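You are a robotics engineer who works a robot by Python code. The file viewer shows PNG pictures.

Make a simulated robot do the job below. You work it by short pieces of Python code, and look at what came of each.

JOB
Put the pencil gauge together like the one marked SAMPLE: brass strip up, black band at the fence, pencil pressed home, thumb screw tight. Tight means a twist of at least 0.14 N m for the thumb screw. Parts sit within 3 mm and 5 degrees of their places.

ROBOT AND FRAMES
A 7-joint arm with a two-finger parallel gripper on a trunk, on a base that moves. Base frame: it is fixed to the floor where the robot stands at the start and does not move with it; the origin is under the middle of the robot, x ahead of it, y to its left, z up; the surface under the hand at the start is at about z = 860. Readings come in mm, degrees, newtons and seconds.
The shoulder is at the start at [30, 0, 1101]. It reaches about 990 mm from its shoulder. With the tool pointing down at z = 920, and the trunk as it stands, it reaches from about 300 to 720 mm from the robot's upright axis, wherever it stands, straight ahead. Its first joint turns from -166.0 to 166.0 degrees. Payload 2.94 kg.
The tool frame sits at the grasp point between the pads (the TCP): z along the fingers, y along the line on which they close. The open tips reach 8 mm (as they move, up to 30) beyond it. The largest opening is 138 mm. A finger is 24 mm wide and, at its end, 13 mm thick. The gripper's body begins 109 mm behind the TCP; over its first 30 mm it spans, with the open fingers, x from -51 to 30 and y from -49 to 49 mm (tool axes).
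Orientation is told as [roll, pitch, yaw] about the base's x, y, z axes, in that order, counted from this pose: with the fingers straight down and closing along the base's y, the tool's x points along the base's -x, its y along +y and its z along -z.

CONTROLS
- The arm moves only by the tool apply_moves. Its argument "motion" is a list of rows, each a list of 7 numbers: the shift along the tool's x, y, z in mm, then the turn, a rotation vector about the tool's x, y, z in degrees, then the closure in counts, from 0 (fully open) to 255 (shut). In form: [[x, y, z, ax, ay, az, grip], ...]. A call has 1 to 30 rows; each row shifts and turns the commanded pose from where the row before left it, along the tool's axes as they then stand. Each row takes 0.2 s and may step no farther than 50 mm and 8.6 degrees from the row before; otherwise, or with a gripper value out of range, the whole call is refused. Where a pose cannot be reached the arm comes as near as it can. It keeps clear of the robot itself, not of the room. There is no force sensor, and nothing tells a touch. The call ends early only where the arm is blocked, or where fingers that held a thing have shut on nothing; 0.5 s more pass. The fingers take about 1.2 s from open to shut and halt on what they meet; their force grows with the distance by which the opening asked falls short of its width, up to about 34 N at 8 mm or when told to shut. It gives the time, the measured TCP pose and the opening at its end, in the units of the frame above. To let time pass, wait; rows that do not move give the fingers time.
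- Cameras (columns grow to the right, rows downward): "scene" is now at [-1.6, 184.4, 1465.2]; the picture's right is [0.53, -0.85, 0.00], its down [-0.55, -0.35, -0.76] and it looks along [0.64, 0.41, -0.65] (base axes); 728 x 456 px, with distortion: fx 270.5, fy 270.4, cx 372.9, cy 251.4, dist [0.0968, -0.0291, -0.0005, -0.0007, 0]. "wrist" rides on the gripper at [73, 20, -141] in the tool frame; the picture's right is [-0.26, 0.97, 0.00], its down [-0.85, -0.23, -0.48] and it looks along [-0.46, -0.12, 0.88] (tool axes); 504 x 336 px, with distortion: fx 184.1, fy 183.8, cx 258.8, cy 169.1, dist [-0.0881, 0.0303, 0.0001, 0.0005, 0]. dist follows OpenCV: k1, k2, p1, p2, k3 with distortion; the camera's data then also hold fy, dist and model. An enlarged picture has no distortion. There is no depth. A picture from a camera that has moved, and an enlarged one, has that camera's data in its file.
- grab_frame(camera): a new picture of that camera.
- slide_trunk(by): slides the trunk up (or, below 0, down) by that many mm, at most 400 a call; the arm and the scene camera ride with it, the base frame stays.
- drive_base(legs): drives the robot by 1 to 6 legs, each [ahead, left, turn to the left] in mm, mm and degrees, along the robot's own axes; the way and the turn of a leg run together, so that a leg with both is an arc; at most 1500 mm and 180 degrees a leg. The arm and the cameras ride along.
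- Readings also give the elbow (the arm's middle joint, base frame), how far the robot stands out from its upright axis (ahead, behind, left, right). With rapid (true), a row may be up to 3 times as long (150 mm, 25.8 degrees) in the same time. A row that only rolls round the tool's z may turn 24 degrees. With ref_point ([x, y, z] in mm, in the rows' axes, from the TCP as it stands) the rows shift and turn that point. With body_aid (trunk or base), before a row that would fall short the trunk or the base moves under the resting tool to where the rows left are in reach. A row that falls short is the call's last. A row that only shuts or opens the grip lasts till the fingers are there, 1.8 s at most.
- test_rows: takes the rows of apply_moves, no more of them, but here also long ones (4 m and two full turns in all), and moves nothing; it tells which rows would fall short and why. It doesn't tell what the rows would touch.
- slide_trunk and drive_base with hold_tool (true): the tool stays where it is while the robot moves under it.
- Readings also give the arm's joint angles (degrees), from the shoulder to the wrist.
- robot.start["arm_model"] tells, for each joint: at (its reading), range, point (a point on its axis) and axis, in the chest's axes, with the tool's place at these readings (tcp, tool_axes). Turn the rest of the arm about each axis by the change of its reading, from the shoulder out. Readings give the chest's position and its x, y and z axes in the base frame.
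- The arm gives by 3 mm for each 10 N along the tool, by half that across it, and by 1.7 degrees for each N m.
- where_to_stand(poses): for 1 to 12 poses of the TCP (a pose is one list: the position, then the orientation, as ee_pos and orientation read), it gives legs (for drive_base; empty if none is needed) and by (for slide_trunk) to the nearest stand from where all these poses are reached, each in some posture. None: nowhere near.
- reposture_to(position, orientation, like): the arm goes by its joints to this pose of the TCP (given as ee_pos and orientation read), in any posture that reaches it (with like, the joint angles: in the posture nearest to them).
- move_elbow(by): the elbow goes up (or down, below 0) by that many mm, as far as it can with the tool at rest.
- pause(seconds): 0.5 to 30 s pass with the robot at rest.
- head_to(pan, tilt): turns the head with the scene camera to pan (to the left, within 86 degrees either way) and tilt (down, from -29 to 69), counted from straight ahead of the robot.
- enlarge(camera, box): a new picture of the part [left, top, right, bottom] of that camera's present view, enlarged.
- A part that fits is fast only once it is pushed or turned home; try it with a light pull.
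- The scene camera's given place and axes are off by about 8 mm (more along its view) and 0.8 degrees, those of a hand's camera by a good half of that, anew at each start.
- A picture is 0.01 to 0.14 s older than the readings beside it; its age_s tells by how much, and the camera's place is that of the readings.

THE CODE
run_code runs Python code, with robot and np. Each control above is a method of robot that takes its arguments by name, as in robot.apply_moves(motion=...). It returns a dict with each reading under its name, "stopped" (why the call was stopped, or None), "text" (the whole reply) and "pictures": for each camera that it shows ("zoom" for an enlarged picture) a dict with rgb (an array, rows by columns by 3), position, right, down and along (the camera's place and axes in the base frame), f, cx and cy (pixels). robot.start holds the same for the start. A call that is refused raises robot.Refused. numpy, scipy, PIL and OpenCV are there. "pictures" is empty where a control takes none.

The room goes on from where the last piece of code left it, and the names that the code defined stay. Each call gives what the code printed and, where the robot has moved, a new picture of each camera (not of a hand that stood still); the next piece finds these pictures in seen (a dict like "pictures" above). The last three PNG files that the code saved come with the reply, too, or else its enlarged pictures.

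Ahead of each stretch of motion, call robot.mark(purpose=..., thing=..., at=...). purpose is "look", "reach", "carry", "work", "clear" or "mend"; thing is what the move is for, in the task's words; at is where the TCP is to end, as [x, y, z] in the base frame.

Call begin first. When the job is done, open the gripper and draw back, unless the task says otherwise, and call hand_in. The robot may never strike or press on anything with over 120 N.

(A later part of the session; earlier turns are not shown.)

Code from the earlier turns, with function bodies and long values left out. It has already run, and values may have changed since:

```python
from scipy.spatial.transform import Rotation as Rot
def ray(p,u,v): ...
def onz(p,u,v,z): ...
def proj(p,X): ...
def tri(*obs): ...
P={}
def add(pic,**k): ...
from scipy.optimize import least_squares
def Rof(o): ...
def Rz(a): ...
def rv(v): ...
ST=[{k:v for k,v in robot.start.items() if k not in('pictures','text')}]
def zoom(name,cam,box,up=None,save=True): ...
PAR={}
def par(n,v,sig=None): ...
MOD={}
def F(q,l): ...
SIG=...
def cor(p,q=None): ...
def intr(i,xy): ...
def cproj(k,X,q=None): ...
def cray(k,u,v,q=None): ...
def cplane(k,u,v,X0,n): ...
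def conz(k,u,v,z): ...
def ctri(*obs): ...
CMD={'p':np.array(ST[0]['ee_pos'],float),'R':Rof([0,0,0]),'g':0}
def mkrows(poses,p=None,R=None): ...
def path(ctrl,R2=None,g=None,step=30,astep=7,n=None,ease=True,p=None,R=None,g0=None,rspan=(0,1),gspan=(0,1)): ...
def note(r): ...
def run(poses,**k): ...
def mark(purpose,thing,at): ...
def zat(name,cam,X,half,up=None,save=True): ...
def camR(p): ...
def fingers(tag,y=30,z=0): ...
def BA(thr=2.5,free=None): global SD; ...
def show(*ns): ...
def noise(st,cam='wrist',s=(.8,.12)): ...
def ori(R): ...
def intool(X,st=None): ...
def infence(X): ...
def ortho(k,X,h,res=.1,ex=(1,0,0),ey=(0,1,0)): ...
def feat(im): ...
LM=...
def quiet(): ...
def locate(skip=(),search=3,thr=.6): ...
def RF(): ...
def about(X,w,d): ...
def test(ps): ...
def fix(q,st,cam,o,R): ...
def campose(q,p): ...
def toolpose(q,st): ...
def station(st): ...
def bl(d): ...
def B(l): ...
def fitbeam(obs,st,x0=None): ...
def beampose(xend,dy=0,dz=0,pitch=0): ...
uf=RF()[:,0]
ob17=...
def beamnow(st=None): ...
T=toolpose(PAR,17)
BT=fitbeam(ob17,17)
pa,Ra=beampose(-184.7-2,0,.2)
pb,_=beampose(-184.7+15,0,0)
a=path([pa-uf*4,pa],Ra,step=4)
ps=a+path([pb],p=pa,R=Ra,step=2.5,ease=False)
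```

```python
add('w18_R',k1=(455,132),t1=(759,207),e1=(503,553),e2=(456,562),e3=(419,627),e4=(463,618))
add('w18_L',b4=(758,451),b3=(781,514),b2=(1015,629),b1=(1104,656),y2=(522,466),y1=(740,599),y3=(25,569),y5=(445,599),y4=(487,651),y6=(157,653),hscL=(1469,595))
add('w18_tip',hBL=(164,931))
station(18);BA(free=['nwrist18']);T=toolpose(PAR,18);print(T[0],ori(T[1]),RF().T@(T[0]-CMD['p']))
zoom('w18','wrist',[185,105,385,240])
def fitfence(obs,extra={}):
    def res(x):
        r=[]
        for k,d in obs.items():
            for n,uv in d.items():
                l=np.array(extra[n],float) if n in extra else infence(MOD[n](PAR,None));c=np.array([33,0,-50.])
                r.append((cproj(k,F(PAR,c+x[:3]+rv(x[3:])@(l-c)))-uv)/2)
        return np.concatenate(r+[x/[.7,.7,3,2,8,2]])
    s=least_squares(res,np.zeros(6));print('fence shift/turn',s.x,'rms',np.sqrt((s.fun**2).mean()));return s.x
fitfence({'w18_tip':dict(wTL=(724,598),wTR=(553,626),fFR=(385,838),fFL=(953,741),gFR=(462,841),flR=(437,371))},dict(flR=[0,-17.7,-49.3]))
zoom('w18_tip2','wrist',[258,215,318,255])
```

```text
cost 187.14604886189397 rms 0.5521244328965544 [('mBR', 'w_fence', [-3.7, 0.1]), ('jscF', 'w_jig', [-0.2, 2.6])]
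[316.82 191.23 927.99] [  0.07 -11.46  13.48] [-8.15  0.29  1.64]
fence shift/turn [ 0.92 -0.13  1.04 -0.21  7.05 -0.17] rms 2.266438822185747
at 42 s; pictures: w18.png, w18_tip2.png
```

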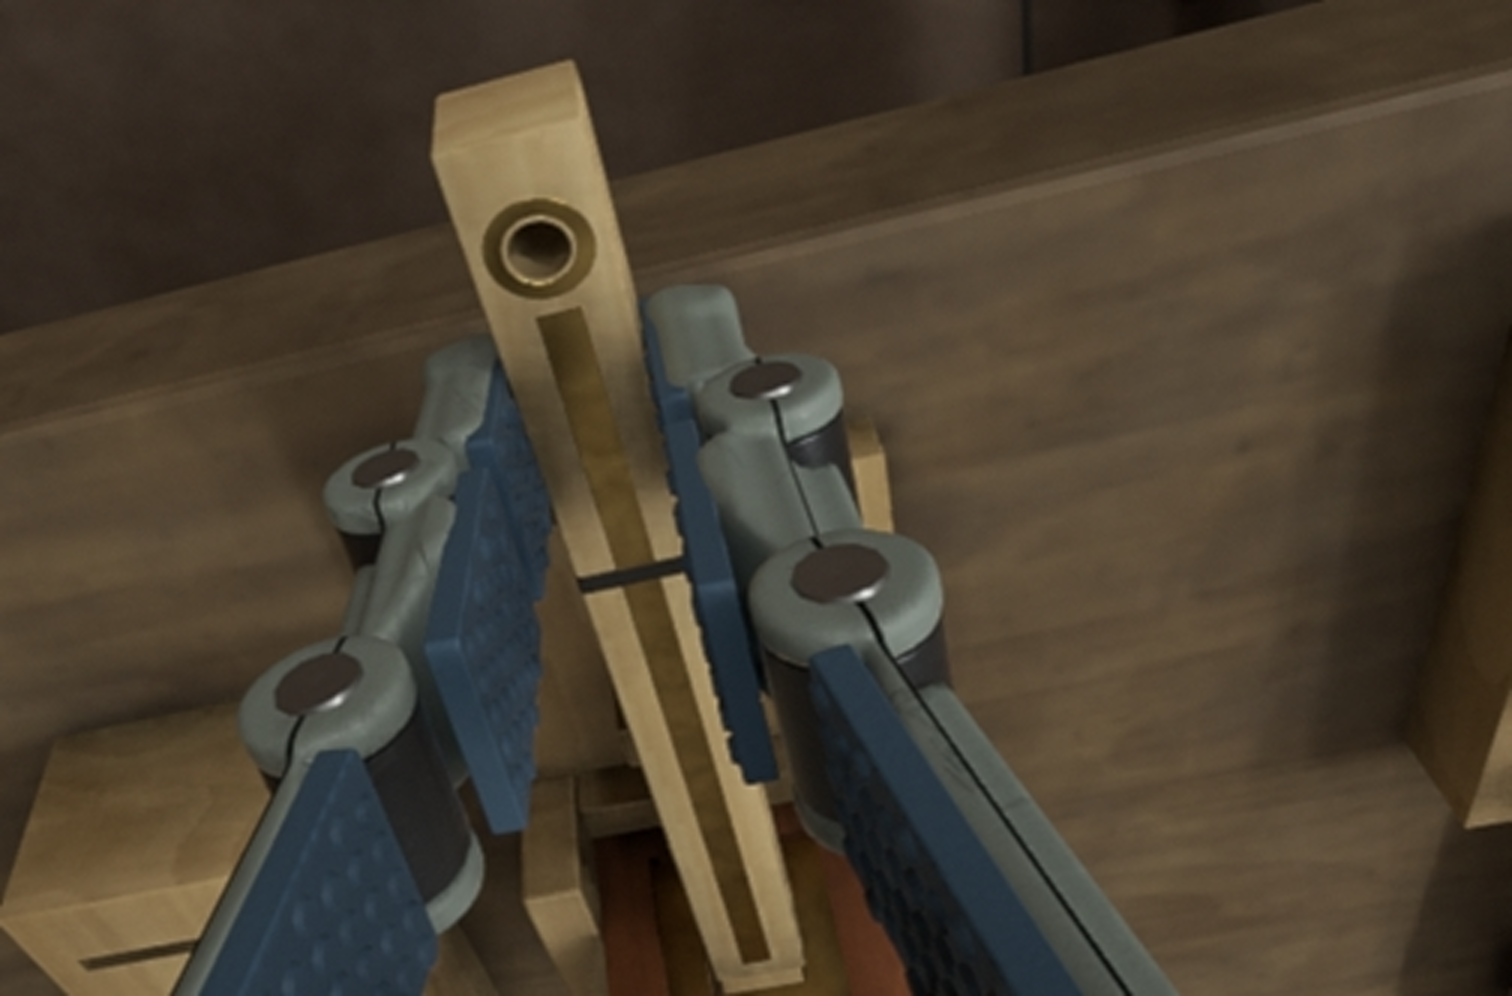

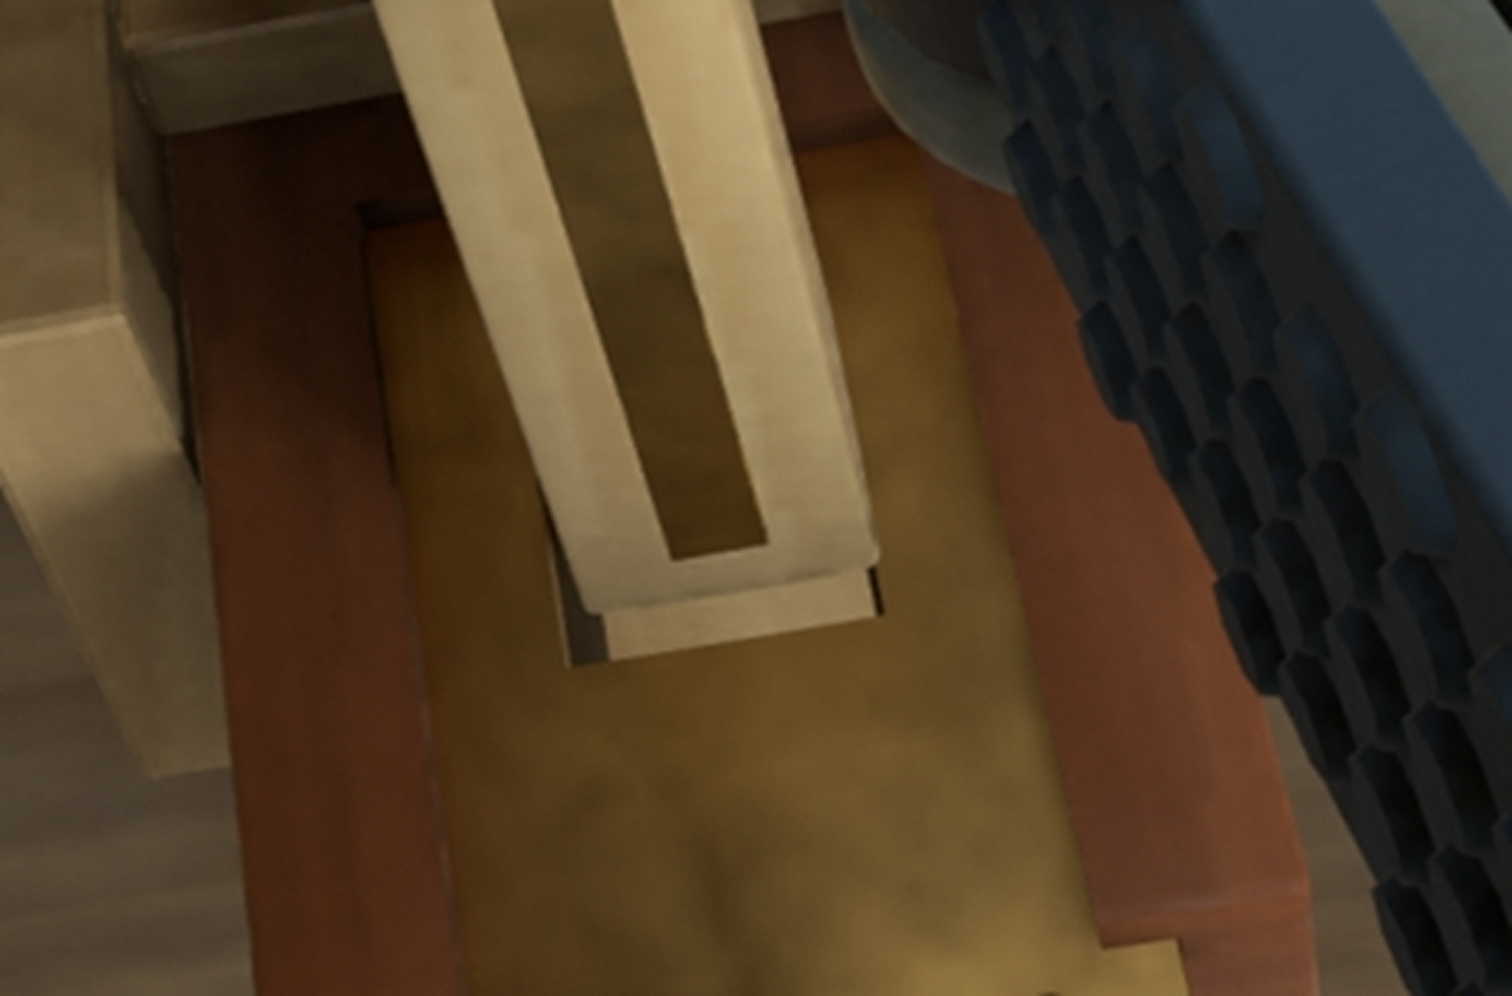

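```python
ob18={'w18':dict(bTL=(584,115),bTR=(431,158),bBL=(575,59),bBR=(435,98),bH=(539,248),b0R=(579,579),b1R=(584,593),s0L=(581,307),s0R=(535,319)),'w18_tip2':dict(s1L=(769,544),s1R=(672,561),cL=(881,563),cR=(589,614))}
BT17=BT
BT=fitbeam(ob18,18,BT);beamnow()
p0=CMD['p'].copy();R=CMD['R']
ps=[(p0+RF()@d,R,255) for d in([-3,0,0],[-6,0,0],[-8.5,0,0],[-10.5,-.2,-.3],[-12.5,-.4,-1],[-14.5,-.6,-1.6],[-16,-.7,-2],[-17.5,-.7,-2])]
mark('mend','beam with the brass strip',ps[-1][0])
run(ps)
def beampics(t):
    zoom(f'w{t}_R','wrist',[370,120,504,250],2,save=False);zoom(f'w{t}_L','wrist',[0,180,245,290],save=False)
    zoom(f'w{t}','wrist',[185,105,385,240]);zoom(f'w{t}_tip','wrist',[245,205,335,268]);zoom(f'w{t}_tip2','wrist',[258,215,318,255])
beampics(19)
```

```text
beam in tool [ 0.68 -0.2   0.91 -0.08 -1.43  0.27] rms 0.806086696080911 [0.19 0.14 0.71 0.41 0.16 0.05]
end [-178.47    0.15  -20.45] band [-106.44    0.71  -19.34] tip [  6.2    1.57 -17.6 ] rot [-0.16 -0.88  0.44]
st 19 t 43.8 pos [307.0, 190.0, 925.0] [0.0, -11.9, 13.2] gap 17.9 | cmd [307.95 188.12 924.35] [  0.15 -12.01  13.3 ] stopped None 
   joints [24.4, 20.2, -31.6, 121.8, 33.5, 41.3, -93.5] chest [-17.6, 491.0, 1101.7] base [-17.0, 491.1, -0.2]
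at 44 s; pictures: scene, wrist, w19.png, w19_tip.png, w19_tip2.png
```

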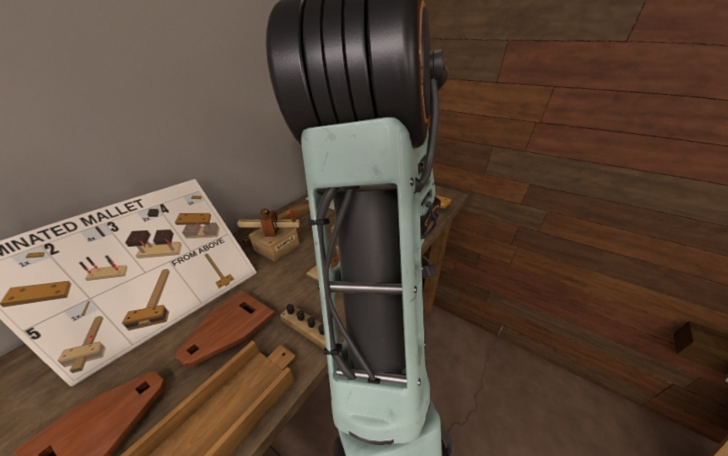

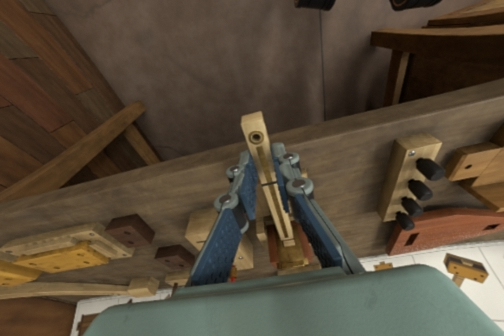

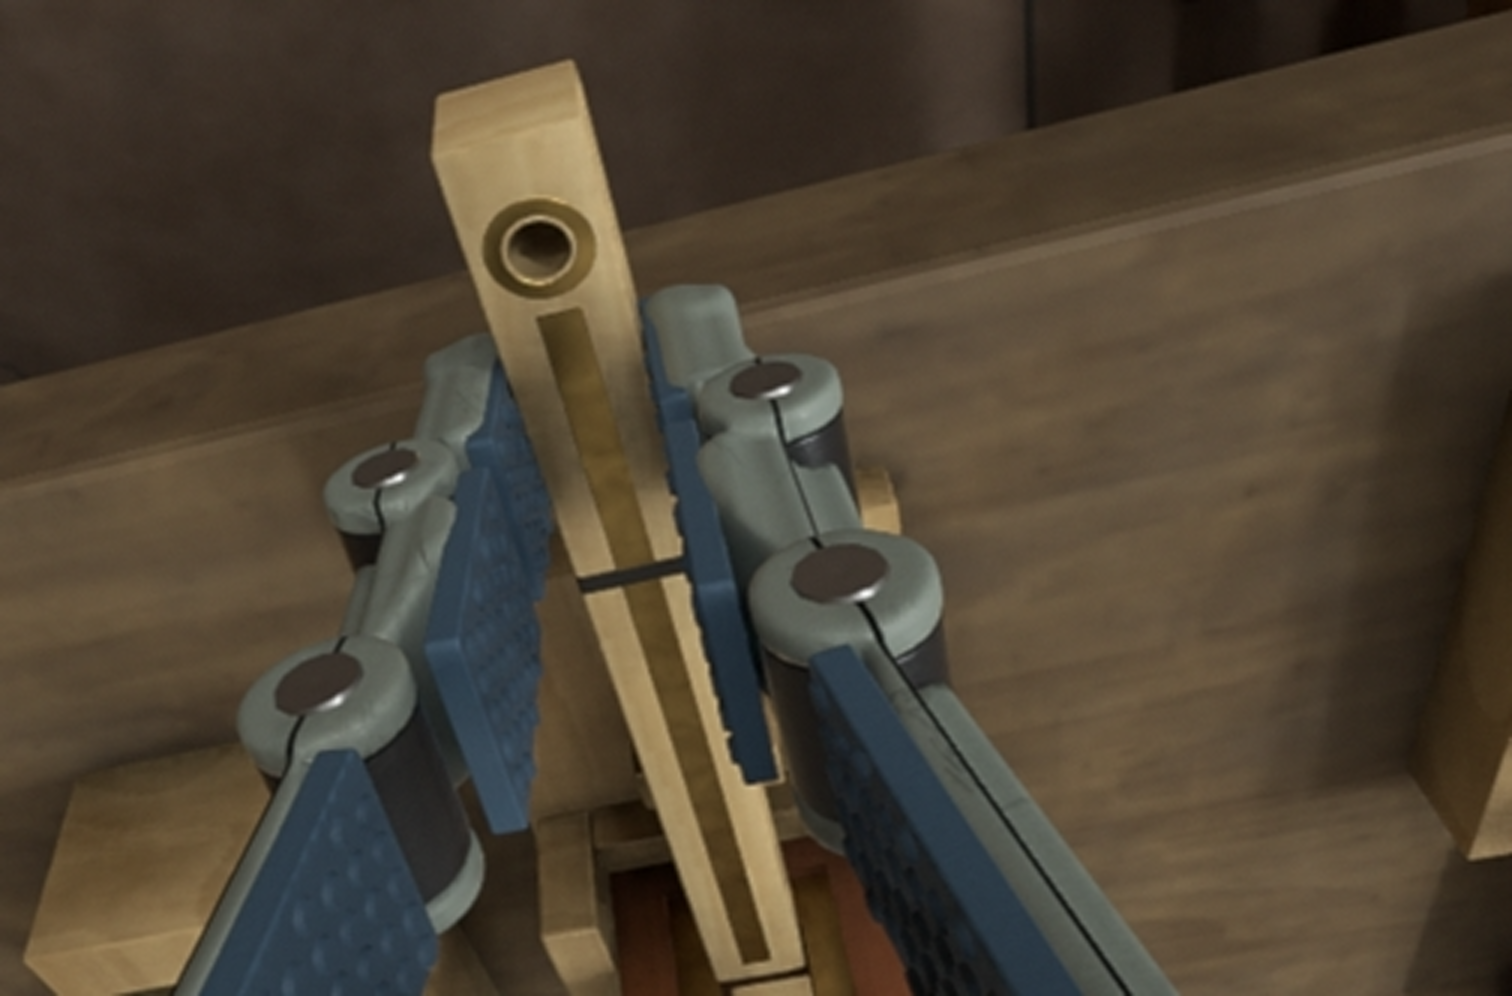

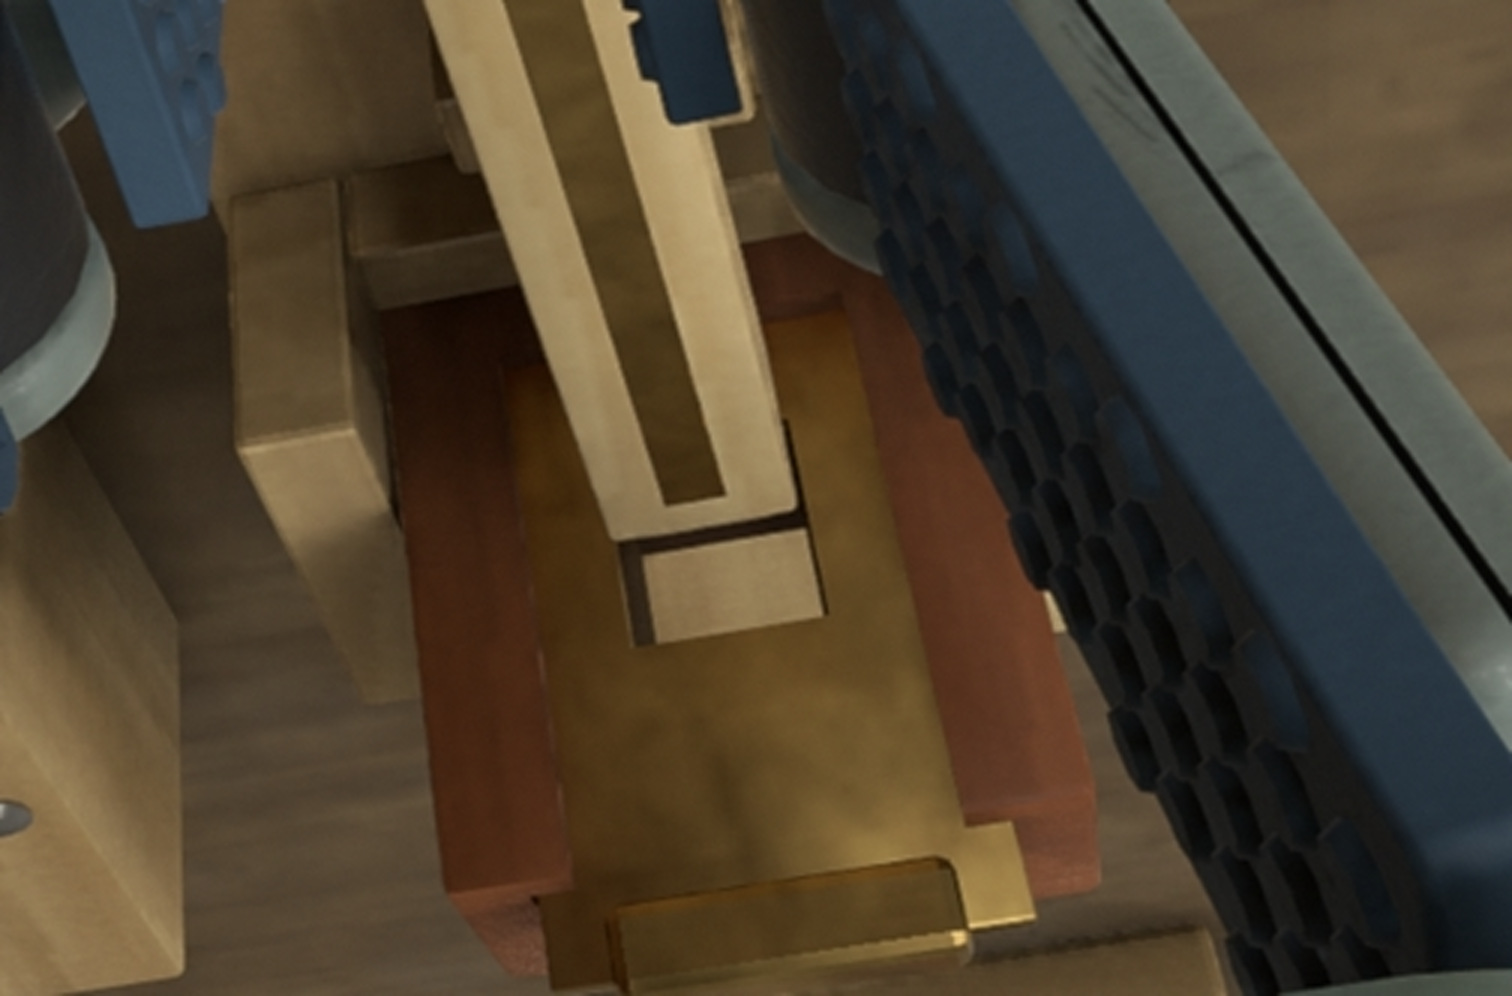

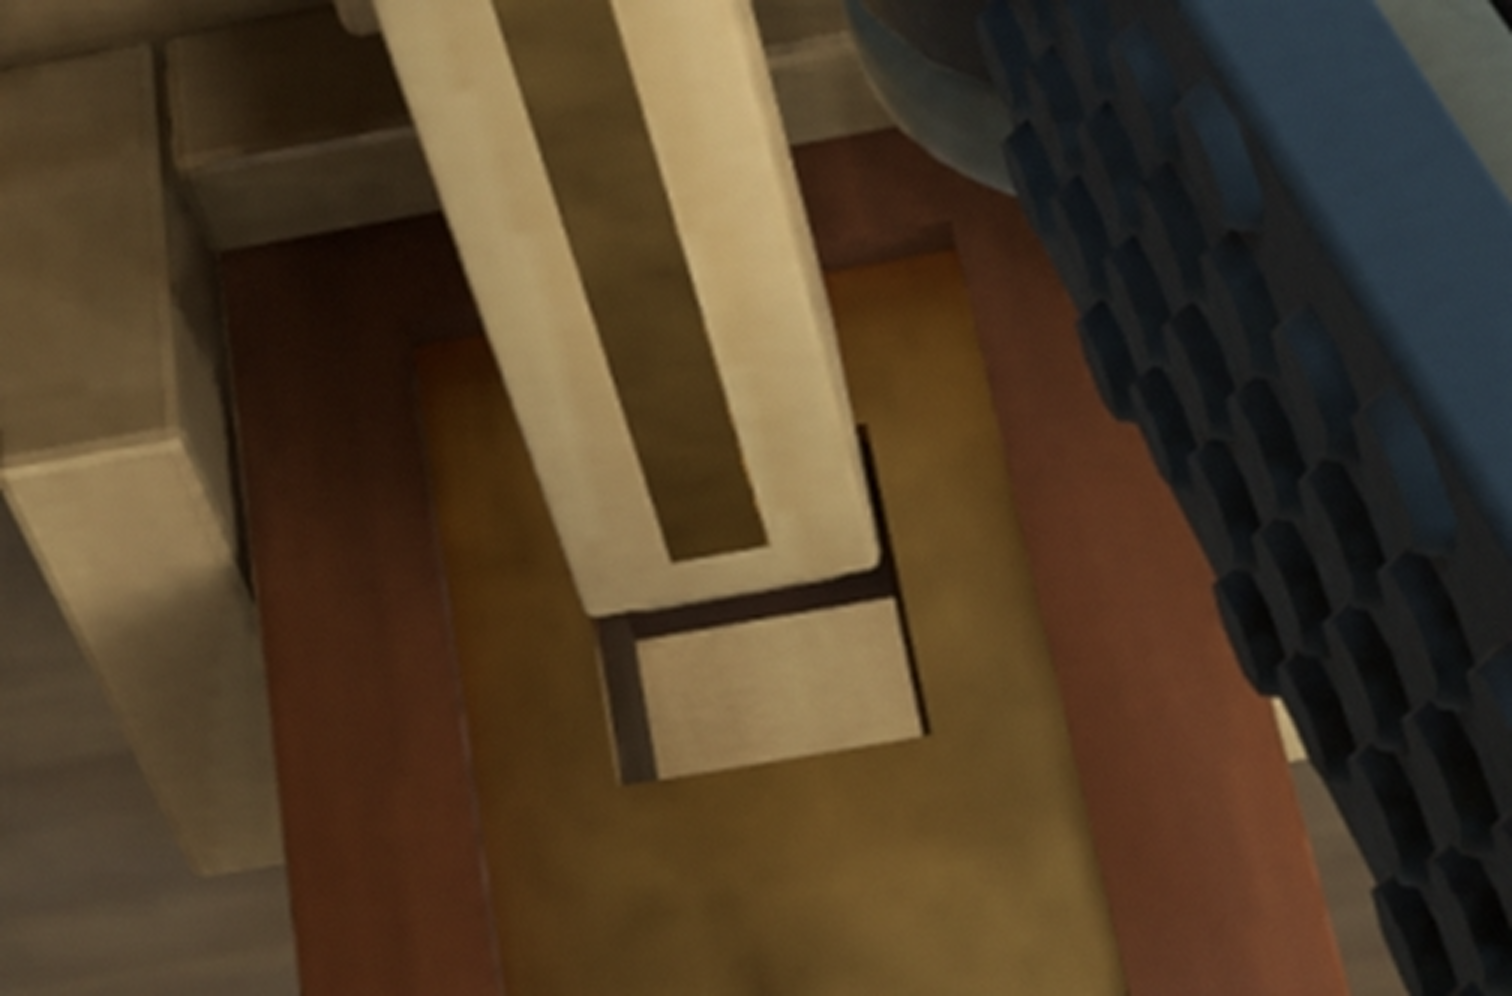

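```python
mark('look','fence',CMD['p'])
r=note(robot.move_elbow(by=40));print(r['elbow'])
zat('s20','scene',F(PAR,[0,0,-30]),85)
zat('s20b','scene',F(PAR,[-40,0,-20]),200)
zoom('w20_tip','wrist',[240,205,345,275])
```

```text
st 20 t 44.9 pos [307.9, 190.3, 922.8] [0.3, -12.1, 13.3] gap 17.9 | cmd [307.95 188.12 924.35] [  0.15 -12.01  13.3 ] stopped None 
   joints [43.8, 18.0, -9.6, 121.8, 23.2, 38.2, -84.7] chest [-17.7, 491.0, 1102.0] base [-17.0, 491.1, -0.2]
[112.2, 384.1, 1433.2]
at 45 s; pictures: scene, wrist, s20.png, s20b.png, w20_tip.png
```

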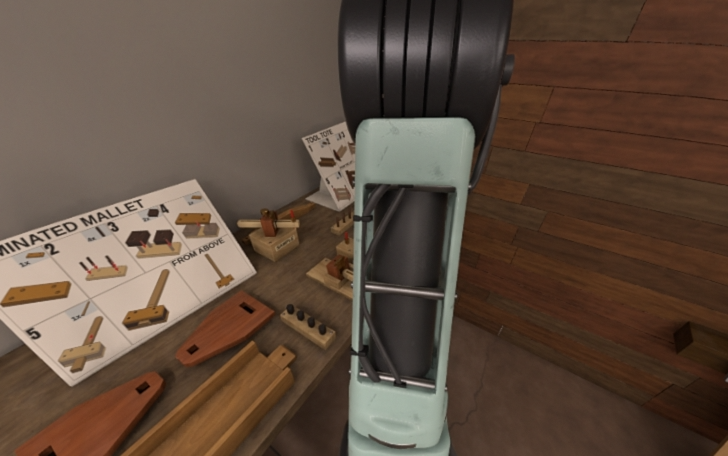

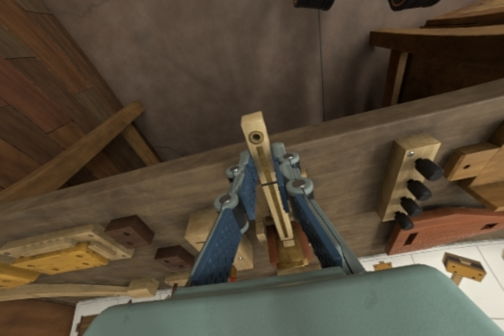

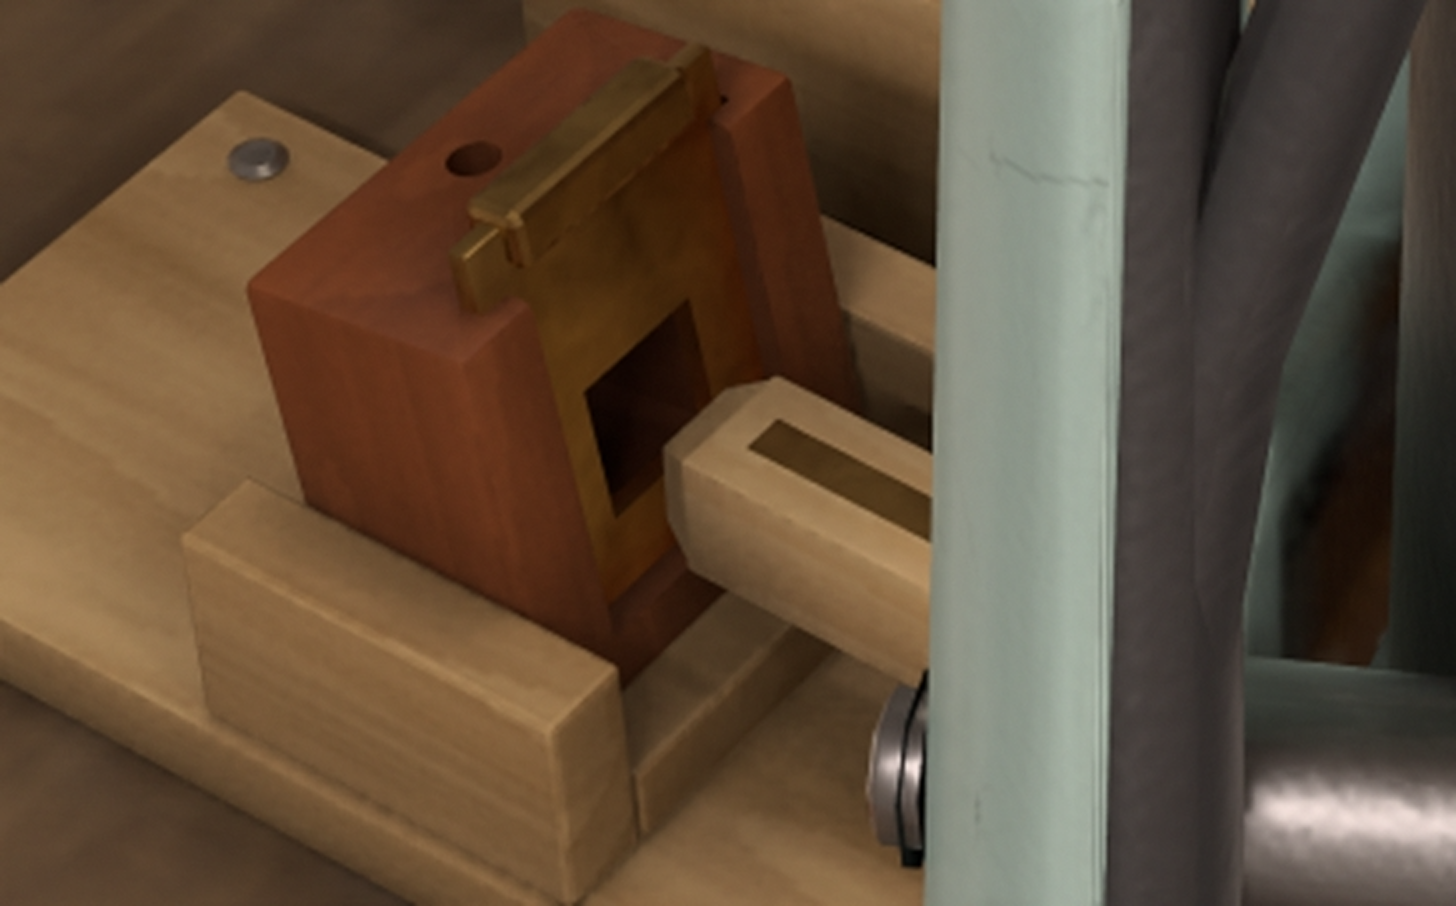

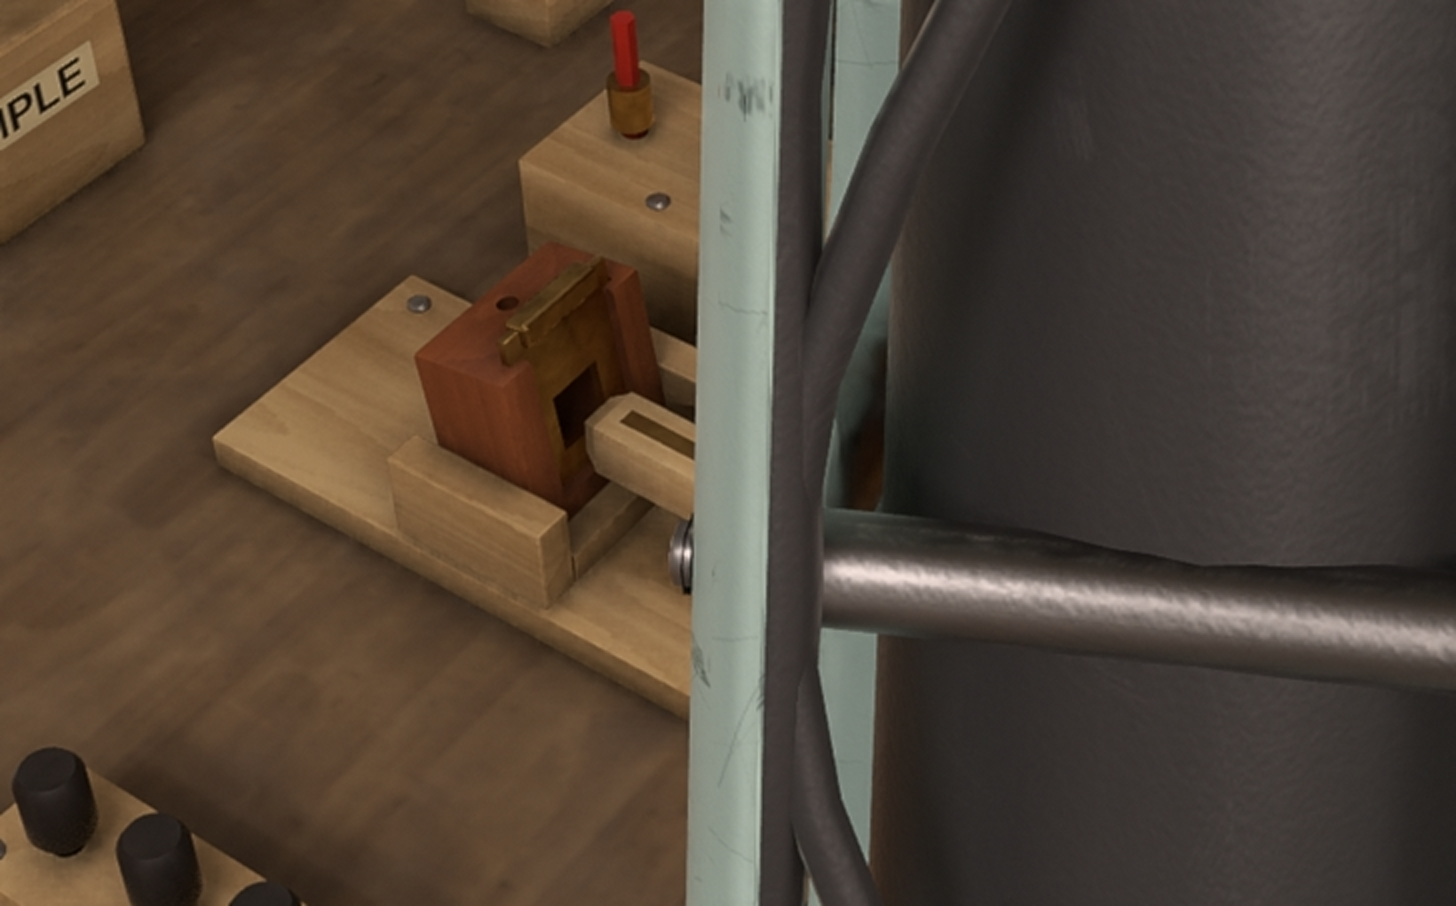

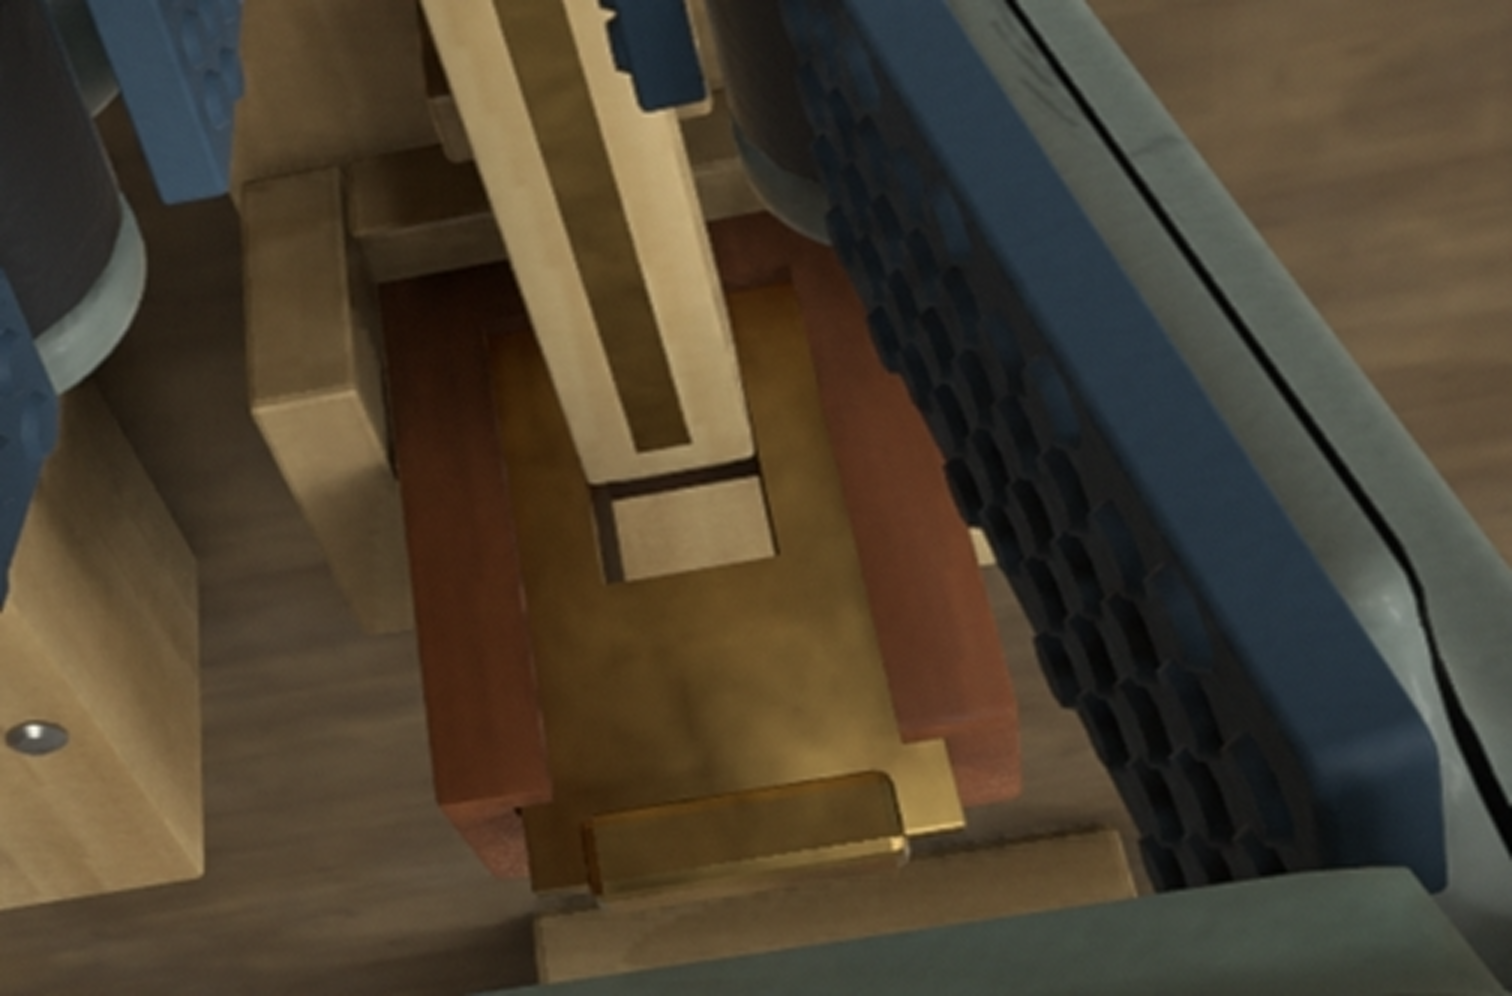

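```python
add('w6',lFO=(375,169),lFI=(416,293),lBI=(993,135))
add('s_fence',lFO=(440,562),lFI=(520,582),lBO=(493,281),lBI=(570,298),qFO=(1040,722),qFI=(957,703))
add('w_fence',qFO=(268,543),qFI=(365,494),lFO=(1021,165),lFI=(916,218))
add('w1_fence',qFO=(637,714),qFI=(614,624))
add('s20',jscB=(259,159),lFO=(551,732),lFI=(619,668),lBO=(181,538),lBI=(250,479))
add('s20b',jscB=(419,304),jBL=(212,438),hscL=(658,201),hBL=(519,162),hBR=(641,61),pentop=(623,17))
add('w20_tip',qFO=(252,409),qFI=(356,391),hscL=(36,737),hBL=(206,877))
add('w17_tip',qFO=(258,416),qFI=(371,397))
for n in('lFO','lFI','lBO','lBI','qFO','qFI'): SIG[n]=2.5
LM.update(k1='w17_R',t1='w17_R',b4='w17_L',b3='w17_L',b2='w17_L',b1='w17_L',y2='w17_L',y5='w17_L',y4='w17_L',y6='w17_L')
noise(20,'scene',(3,.3))
locate(skip=('hole','hscL','hscR','hBR','jFL','jFR','jscF','jscB','jBL','d1'))
BA();show('nscene20','nwrist20','fence')
def fitboth(fobs,bobs,st,f0,wf=1):
    T=toolpose(PAR,st);L=bl(PAR['bd']);L['cLb']=[184.7,8.92,-17.6];c=np.array([33,0,-50.]);o0,Rb0=BT
    def res(x):
        r=[]
        for k,d in fobs.items():
            for n,uv in d.items():
                l=infence(MOD[n](PAR,None));r.append((cproj(k,F(PAR,c+x[:3]+rv(x[3:6])@(l-c)))-uv)/SIG.get(n,2))
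        for k,d in bobs.items():
            Tk=toolpose(PAR,P[k]['st'])
            for n,uv in d.items(): r.append((cproj(k,Tk[0]+Tk[1]@(o0+x[6:9]+Rb0@rv(x[9:])@L[n]))-uv)/(1.5 if n[0]!='c' else 3))
        return np.concatenate(r+[(x[:6]-f0)/[2,1,4,2,8,2]*wf,x[6:]/[3,1,3,1,3,1]])
    s=least_squares(res,np.r_[f0,np.zeros(6)],loss='soft_l1');x=s.x;print('fence',x[:6],'beam',x[6:],'rms',np.sqrt((s.fun**2).mean()),'max',np.abs(s.fun).max(),np.abs(s.fun).argmax())
    print('sd',np.sqrt(np.diag(np.linalg.inv(s.jac.T@s.jac))))
    return x[:6],(o0+x[6:9],Rb0@rv(x[9:]))
near={'w19':dict(bTL=(584,115),bTR=(431,158),bBL=(575,59),bBR=(435,98),bH=(539,248),b0R=(579,579),b1R=(584,593),s0L=(581,307),s0R=(535,319))}
FP,BT=fitboth({'s20':dict(hole=(473,159),wTL=(584,391),wTR=(690,297),wBL=(617,517),fBL=(245,286),fFL=(459,365),fFR=(790,74),fBR=(577,5)),'w20_tip':dict(wTL=(780,555),wTR=(607,584),fFR=(437,805),fFL=(1014,702),gFR=(515,807))},
 {**near,'s20':dict(s1L=(748,447),s1R=(779,419),cL=(682,461),cR=(778,375),cLb=(690,569)),'w20_tip':dict(s1L=(691,443),s1R=(637,453),cL=(755,455),cR=(589,485))},20,np.array([1,0,1,0,7,0.]))
def FT(l): c=np.array([33,0,-50.]);return c+FP[:3]+rv(FP[3:])@(np.array(l)-c)
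beamnow();print('mouth top',FT([3.7,0,-21.2]),FT([6.7,0,-20.8]),'back bottom',FT([33,0,-60.5]),'front bottom',FT([0,0,-60.5]))
print('front rail top',infence(cplane('s20',640,775,F(PAR,[0,29.5,0]),RF()[:,1])),infence(cplane('s20',642,838,F(PAR,[0,29.5,0]),RF()[:,1])),infence(PAR['jFL']),infence(PAR['lFI']),infence(PAR['qFI']),infence(PAR['lBI']))
quiet()
```

```text
[('b1', 0.72), ('b2', 0.7), ('b3', 0.76), ('b4', 0.76), ('k1', 0.91), ('t1', 0.81), ('y2', 0.79), ('y5', 0.73), ('y4', 0.77), ('y6', 0.69)]
cost 284.62029961364965 rms 0.7649981814341936 [('mBR', 'w_fence', [-3.7, 0.1]), ('jscB', 's20', [9.2, 2.6]), ('jscB', 's20b', [4.3, 0.8]), ('hscL', 's20b', [4.3, 1.0]), ('pentop', 's20b', [3.6, 1.6]), ('hBL', 's20b', [3.9, -0.7]), ('hBR', 's20b', [4.7, 0.1]), ('jBL', 's20b', [4.7, 1.2]), ('jscF', 'w_jig', [-0.2, 2.6]), ('lFO', 's20', [3.7, 0.9]), ('lBI', 's20', [2.8, 0.4])]
tool [306.01 188.46 923.92] [  0.35 -12.    13.31] minus cmd [-1.94  0.34 -0.43]
cost 206.4848967664249 rms 0.5596363318196411 [('mBR', 'w_fence', [-3.6, -0.0]), ('jscF', 'w_jig', [-0.1, 2.6])]
nscene20 [ 0.97  0.79  0.18 -0.06  0.1  -0.12] [1.68 1.74 2.16 0.14 0.14 0.11]
nwrist20 [ 0.38  0.35 -0.17  0.07  0.04  0.01] [0.35 0.37 0.36 0.05 0.07 0.05]
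fence [450.75 222.4  933.78  13.26] [0.25 0.3  1.35 0.08]
fence [ 1.23 -0.38  0.02 -0.54  8.34 -0.16] beam [-0.05 -0.01  0.13 -0.11 -0.1  -0.05] rms 0.95386583911719 max 3.1500191044096177 17
sd [0.58 0.53 0.39 0.48 0.79 0.53 0.1  0.11 0.39 0.46 0.1  0.05]
end [-189.25    0.3   -24.95] band [-117.24    0.56  -23.08] tip [ -4.62   0.97 -20.14] rot [-0.01 -1.49  0.21]
mouth top [  9.42  -0.01 -17.24] [ 12.44  -0.02 -17.28] back bottom [ 32.71  -0.48 -60.37] front bottom [  0.06  -0.36 -55.59]
front rail top [-11.41  29.5  -50.99] [-10.72  29.5  -62.08] [-83.19  45.04 -62.8 ] [-11.03  31.07 -32.  ] [-11.19 -30.9  -32.2 ] [ 44.22  30.91 -32.52]
at 45 s; pictures: blank.png
```

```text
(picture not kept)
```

```python
T=toolpose(PAR,20);CMD.update(p=T[0].copy(),R=Rof(ori(T[1])))
def beampose2(xc,fp,dy=0,dz=0):
    "tool pose with the bevel's start at local x=xc of the fence in pose fp"
    c=np.array([33,0,-50.]);Q=rv(fp[3:]);ob=F(PAR,c+fp[:3]+Q@(np.array([xc-184.7,dy,-21.3+dz])-c));R=RF()@Q@BT[1].T
    return ob-R@BT[0],R
FP[3]*=.5
pa,Ra=beampose2(1.2,FP,.1)
ps=path([pa-uf*5,pa],Ra,step=6,astep=3)
for p,R,g in ps: print(infence(p+R@(BT[0]+BT[1]@[184.7,0,0])),end=' ')
mark('mend','beam with the brass strip',pa)
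run(ps)
zat('s21','scene',F(PAR,[5,0,-25]),75)
zoom('w21_tip','wrist',[245,205,335,268])
```

```text
[ -3.69   0.88 -19.61] [ -2.36   0.74 -18.85] [ -0.75   0.57 -17.97] [  1.03   0.38 -17.09] [  2.9   0.2 -16.4] [  4.86   0.05 -16.16] [  6.93  -0.05 -16.97] st 21 t 46.6 pos [322.3, 193.9, 951.7] [0.0, -2.0, 12.9] gap 17.9 | cmd [321.2  192.19 951.61] [ 0.03 -2.14 12.93] stopped None 
   joints [32.2, 18.1, -13.9, 114.8, 8.2, 46.8, -64.4] chest [-17.4, 491.1, 1102.0] base [-17.0, 491.1, -0.2]
at 47 s; pictures: scene, wrist, s21.png, w21_tip.png
```

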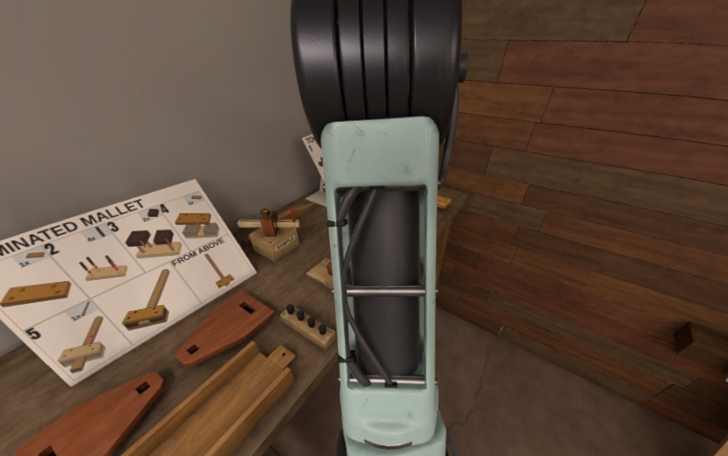

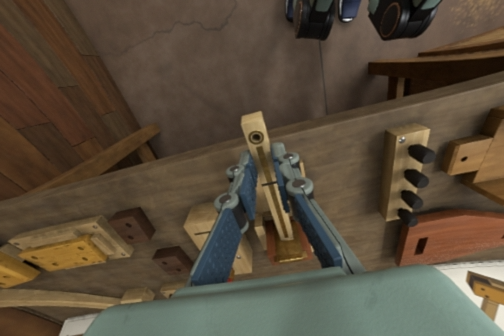

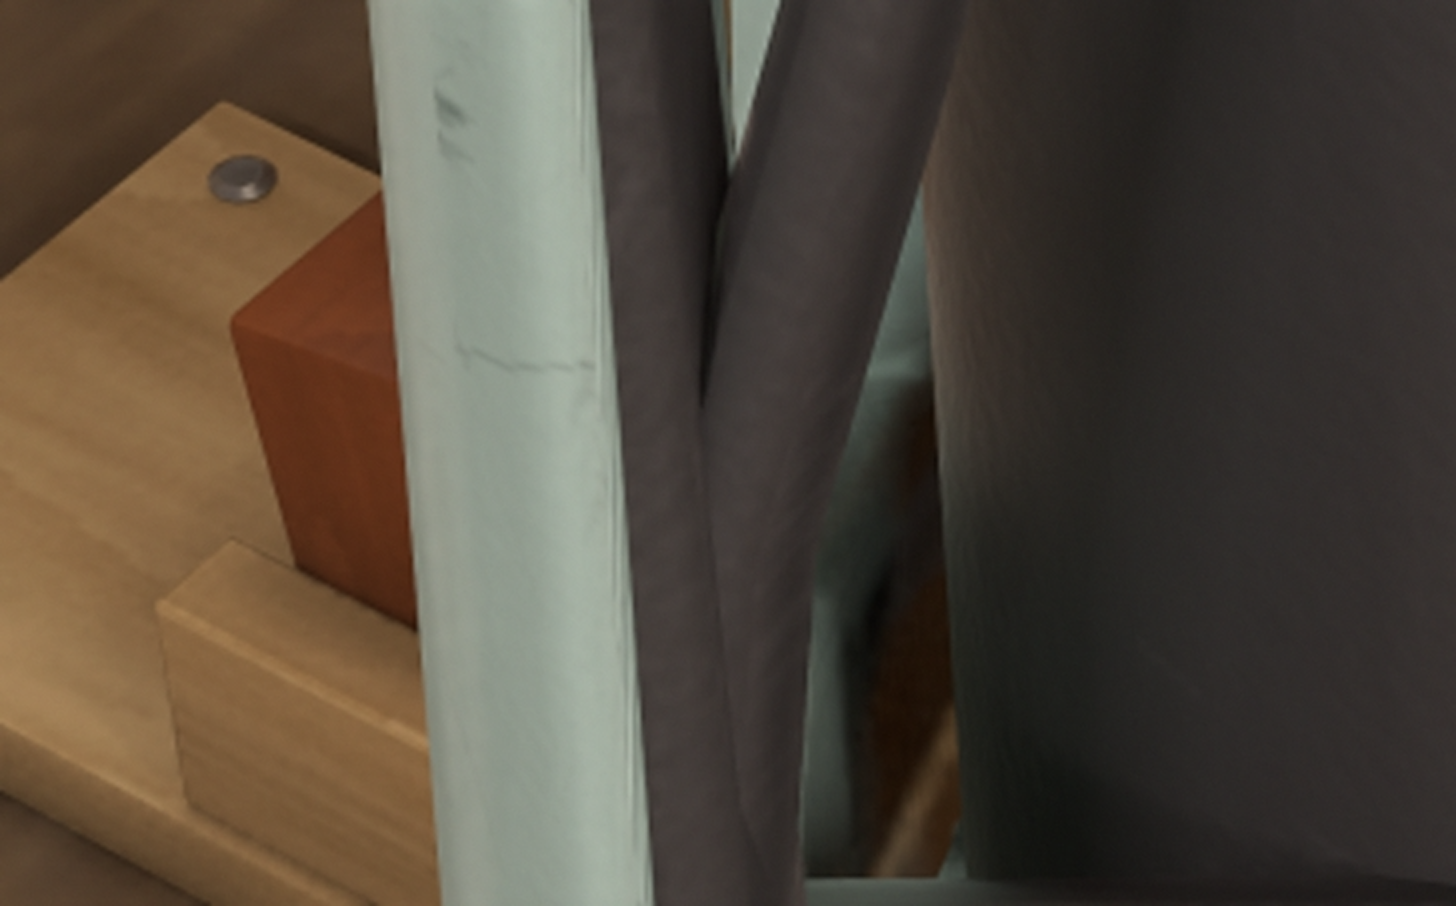

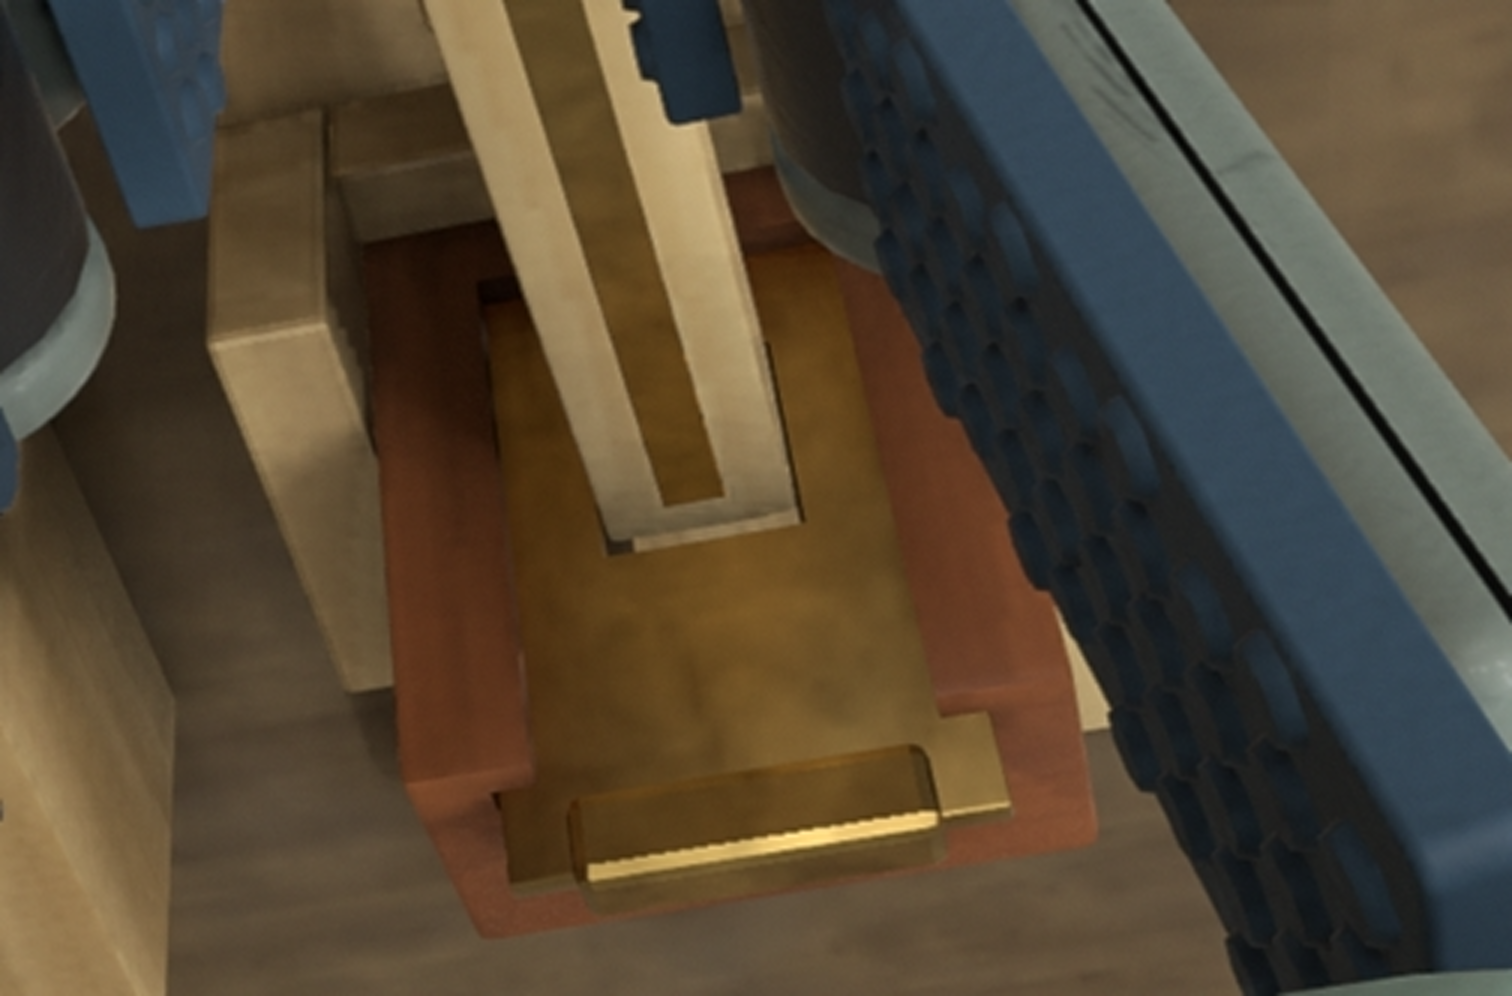

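```python
SK=('hole','hscL','hscR','hBR','jFL','jFR','jscF','jscB','jBL','d1')
add('w21_tip',qFO=(209,347),qFI=(328,325))
T=locate(skip=SK);beamnow()
FP2,BT2=fitboth({'s20':dict(hole=(473,159),wTL=(584,391),wTR=(690,297),wBL=(617,517),fBL=(245,286),fFL=(459,365),fFR=(790,74),fBR=(577,5)),'w20_tip':dict(wTL=(780,555),wTR=(607,584),fFR=(437,805),fFL=(1014,702),gFR=(515,807)),'w21_tip':dict(wTL=(805,522),wTR=(608,556),fFR=(404,783),fFL=(1072,677),gFR=(492,794),fBR=(483,942),fBL=(1101,845))},
 {**near,'s20':dict(s1L=(748,447),s1R=(779,419),cL=(682,461),cR=(778,375),cLb=(690,569)),'w21_tip':dict(s1L=(724,497),s1R=(664,508),cL=(798,510),cR=(611,543))},21,FP)
FP=FP2;BT=BT2
def FI(X,fp=None):
    fp=FP if fp is None else fp;c=np.array([33,0,-50.]);return c+rv(fp[3:]).T@(infence(X)-c-fp[:3])
o,Rb=beamnow();print('tip local',FI(o+Rb@[184.7,0,0]))
n_=RF()@rv(FP[3:])[:,0]
for uv in[(805,522),(608,556)]: print(FI(cplane('w21_tip',*uv,F(PAR,FT([4,0,0])),n_)))
quiet()
```

```text
[('b1', 0.68), ('b2', 0.65), ('b3', 0.67), ('b4', 0.71), ('k1', 0.77), ('t1', 0.76), ('y2', 0.75), ('y5', 0.7), ('y4', 0.72), ('y6', 0.62)]
cost 212.44250086248044 rms 0.5618055218762897 [('mBR', 'w_fence', [-3.6, -0.0]), ('jscF', 'w_jig', [-0.1, 2.6])]
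tool [322.98 193.19 951.84] [-0.06 -1.92 12.93] minus cmd [1.78 1.   0.22]
end [-173.88    1.08   10.2 ] band [-102.64    0.84   -0.52] tip [  8.76   0.46 -17.27] rot [-0.35  8.55 -0.16]
fence [ 1.06 -0.13 -0.01 -0.27  8.58 -0.05] beam [ 0.   -0.01  0.02  0.05 -0.05 -0.  ] rms 0.9950544199887068 max 3.447896020492749 23
sd [0.43 0.37 0.27 0.33 0.52 0.38 0.1  0.11 0.39 0.45 0.1  0.05]
end [-173.88    1.07   10.18] band [-102.64    0.83   -0.48] tip [  8.78   0.44 -17.15] rot [-0.31  8.51 -0.17]
tip local [  3.1    0.4  -21.28]
[  4.     9.87 -20.66]
[  4.    -8.99 -20.79]
at 47 s; pictures: blank.png
```

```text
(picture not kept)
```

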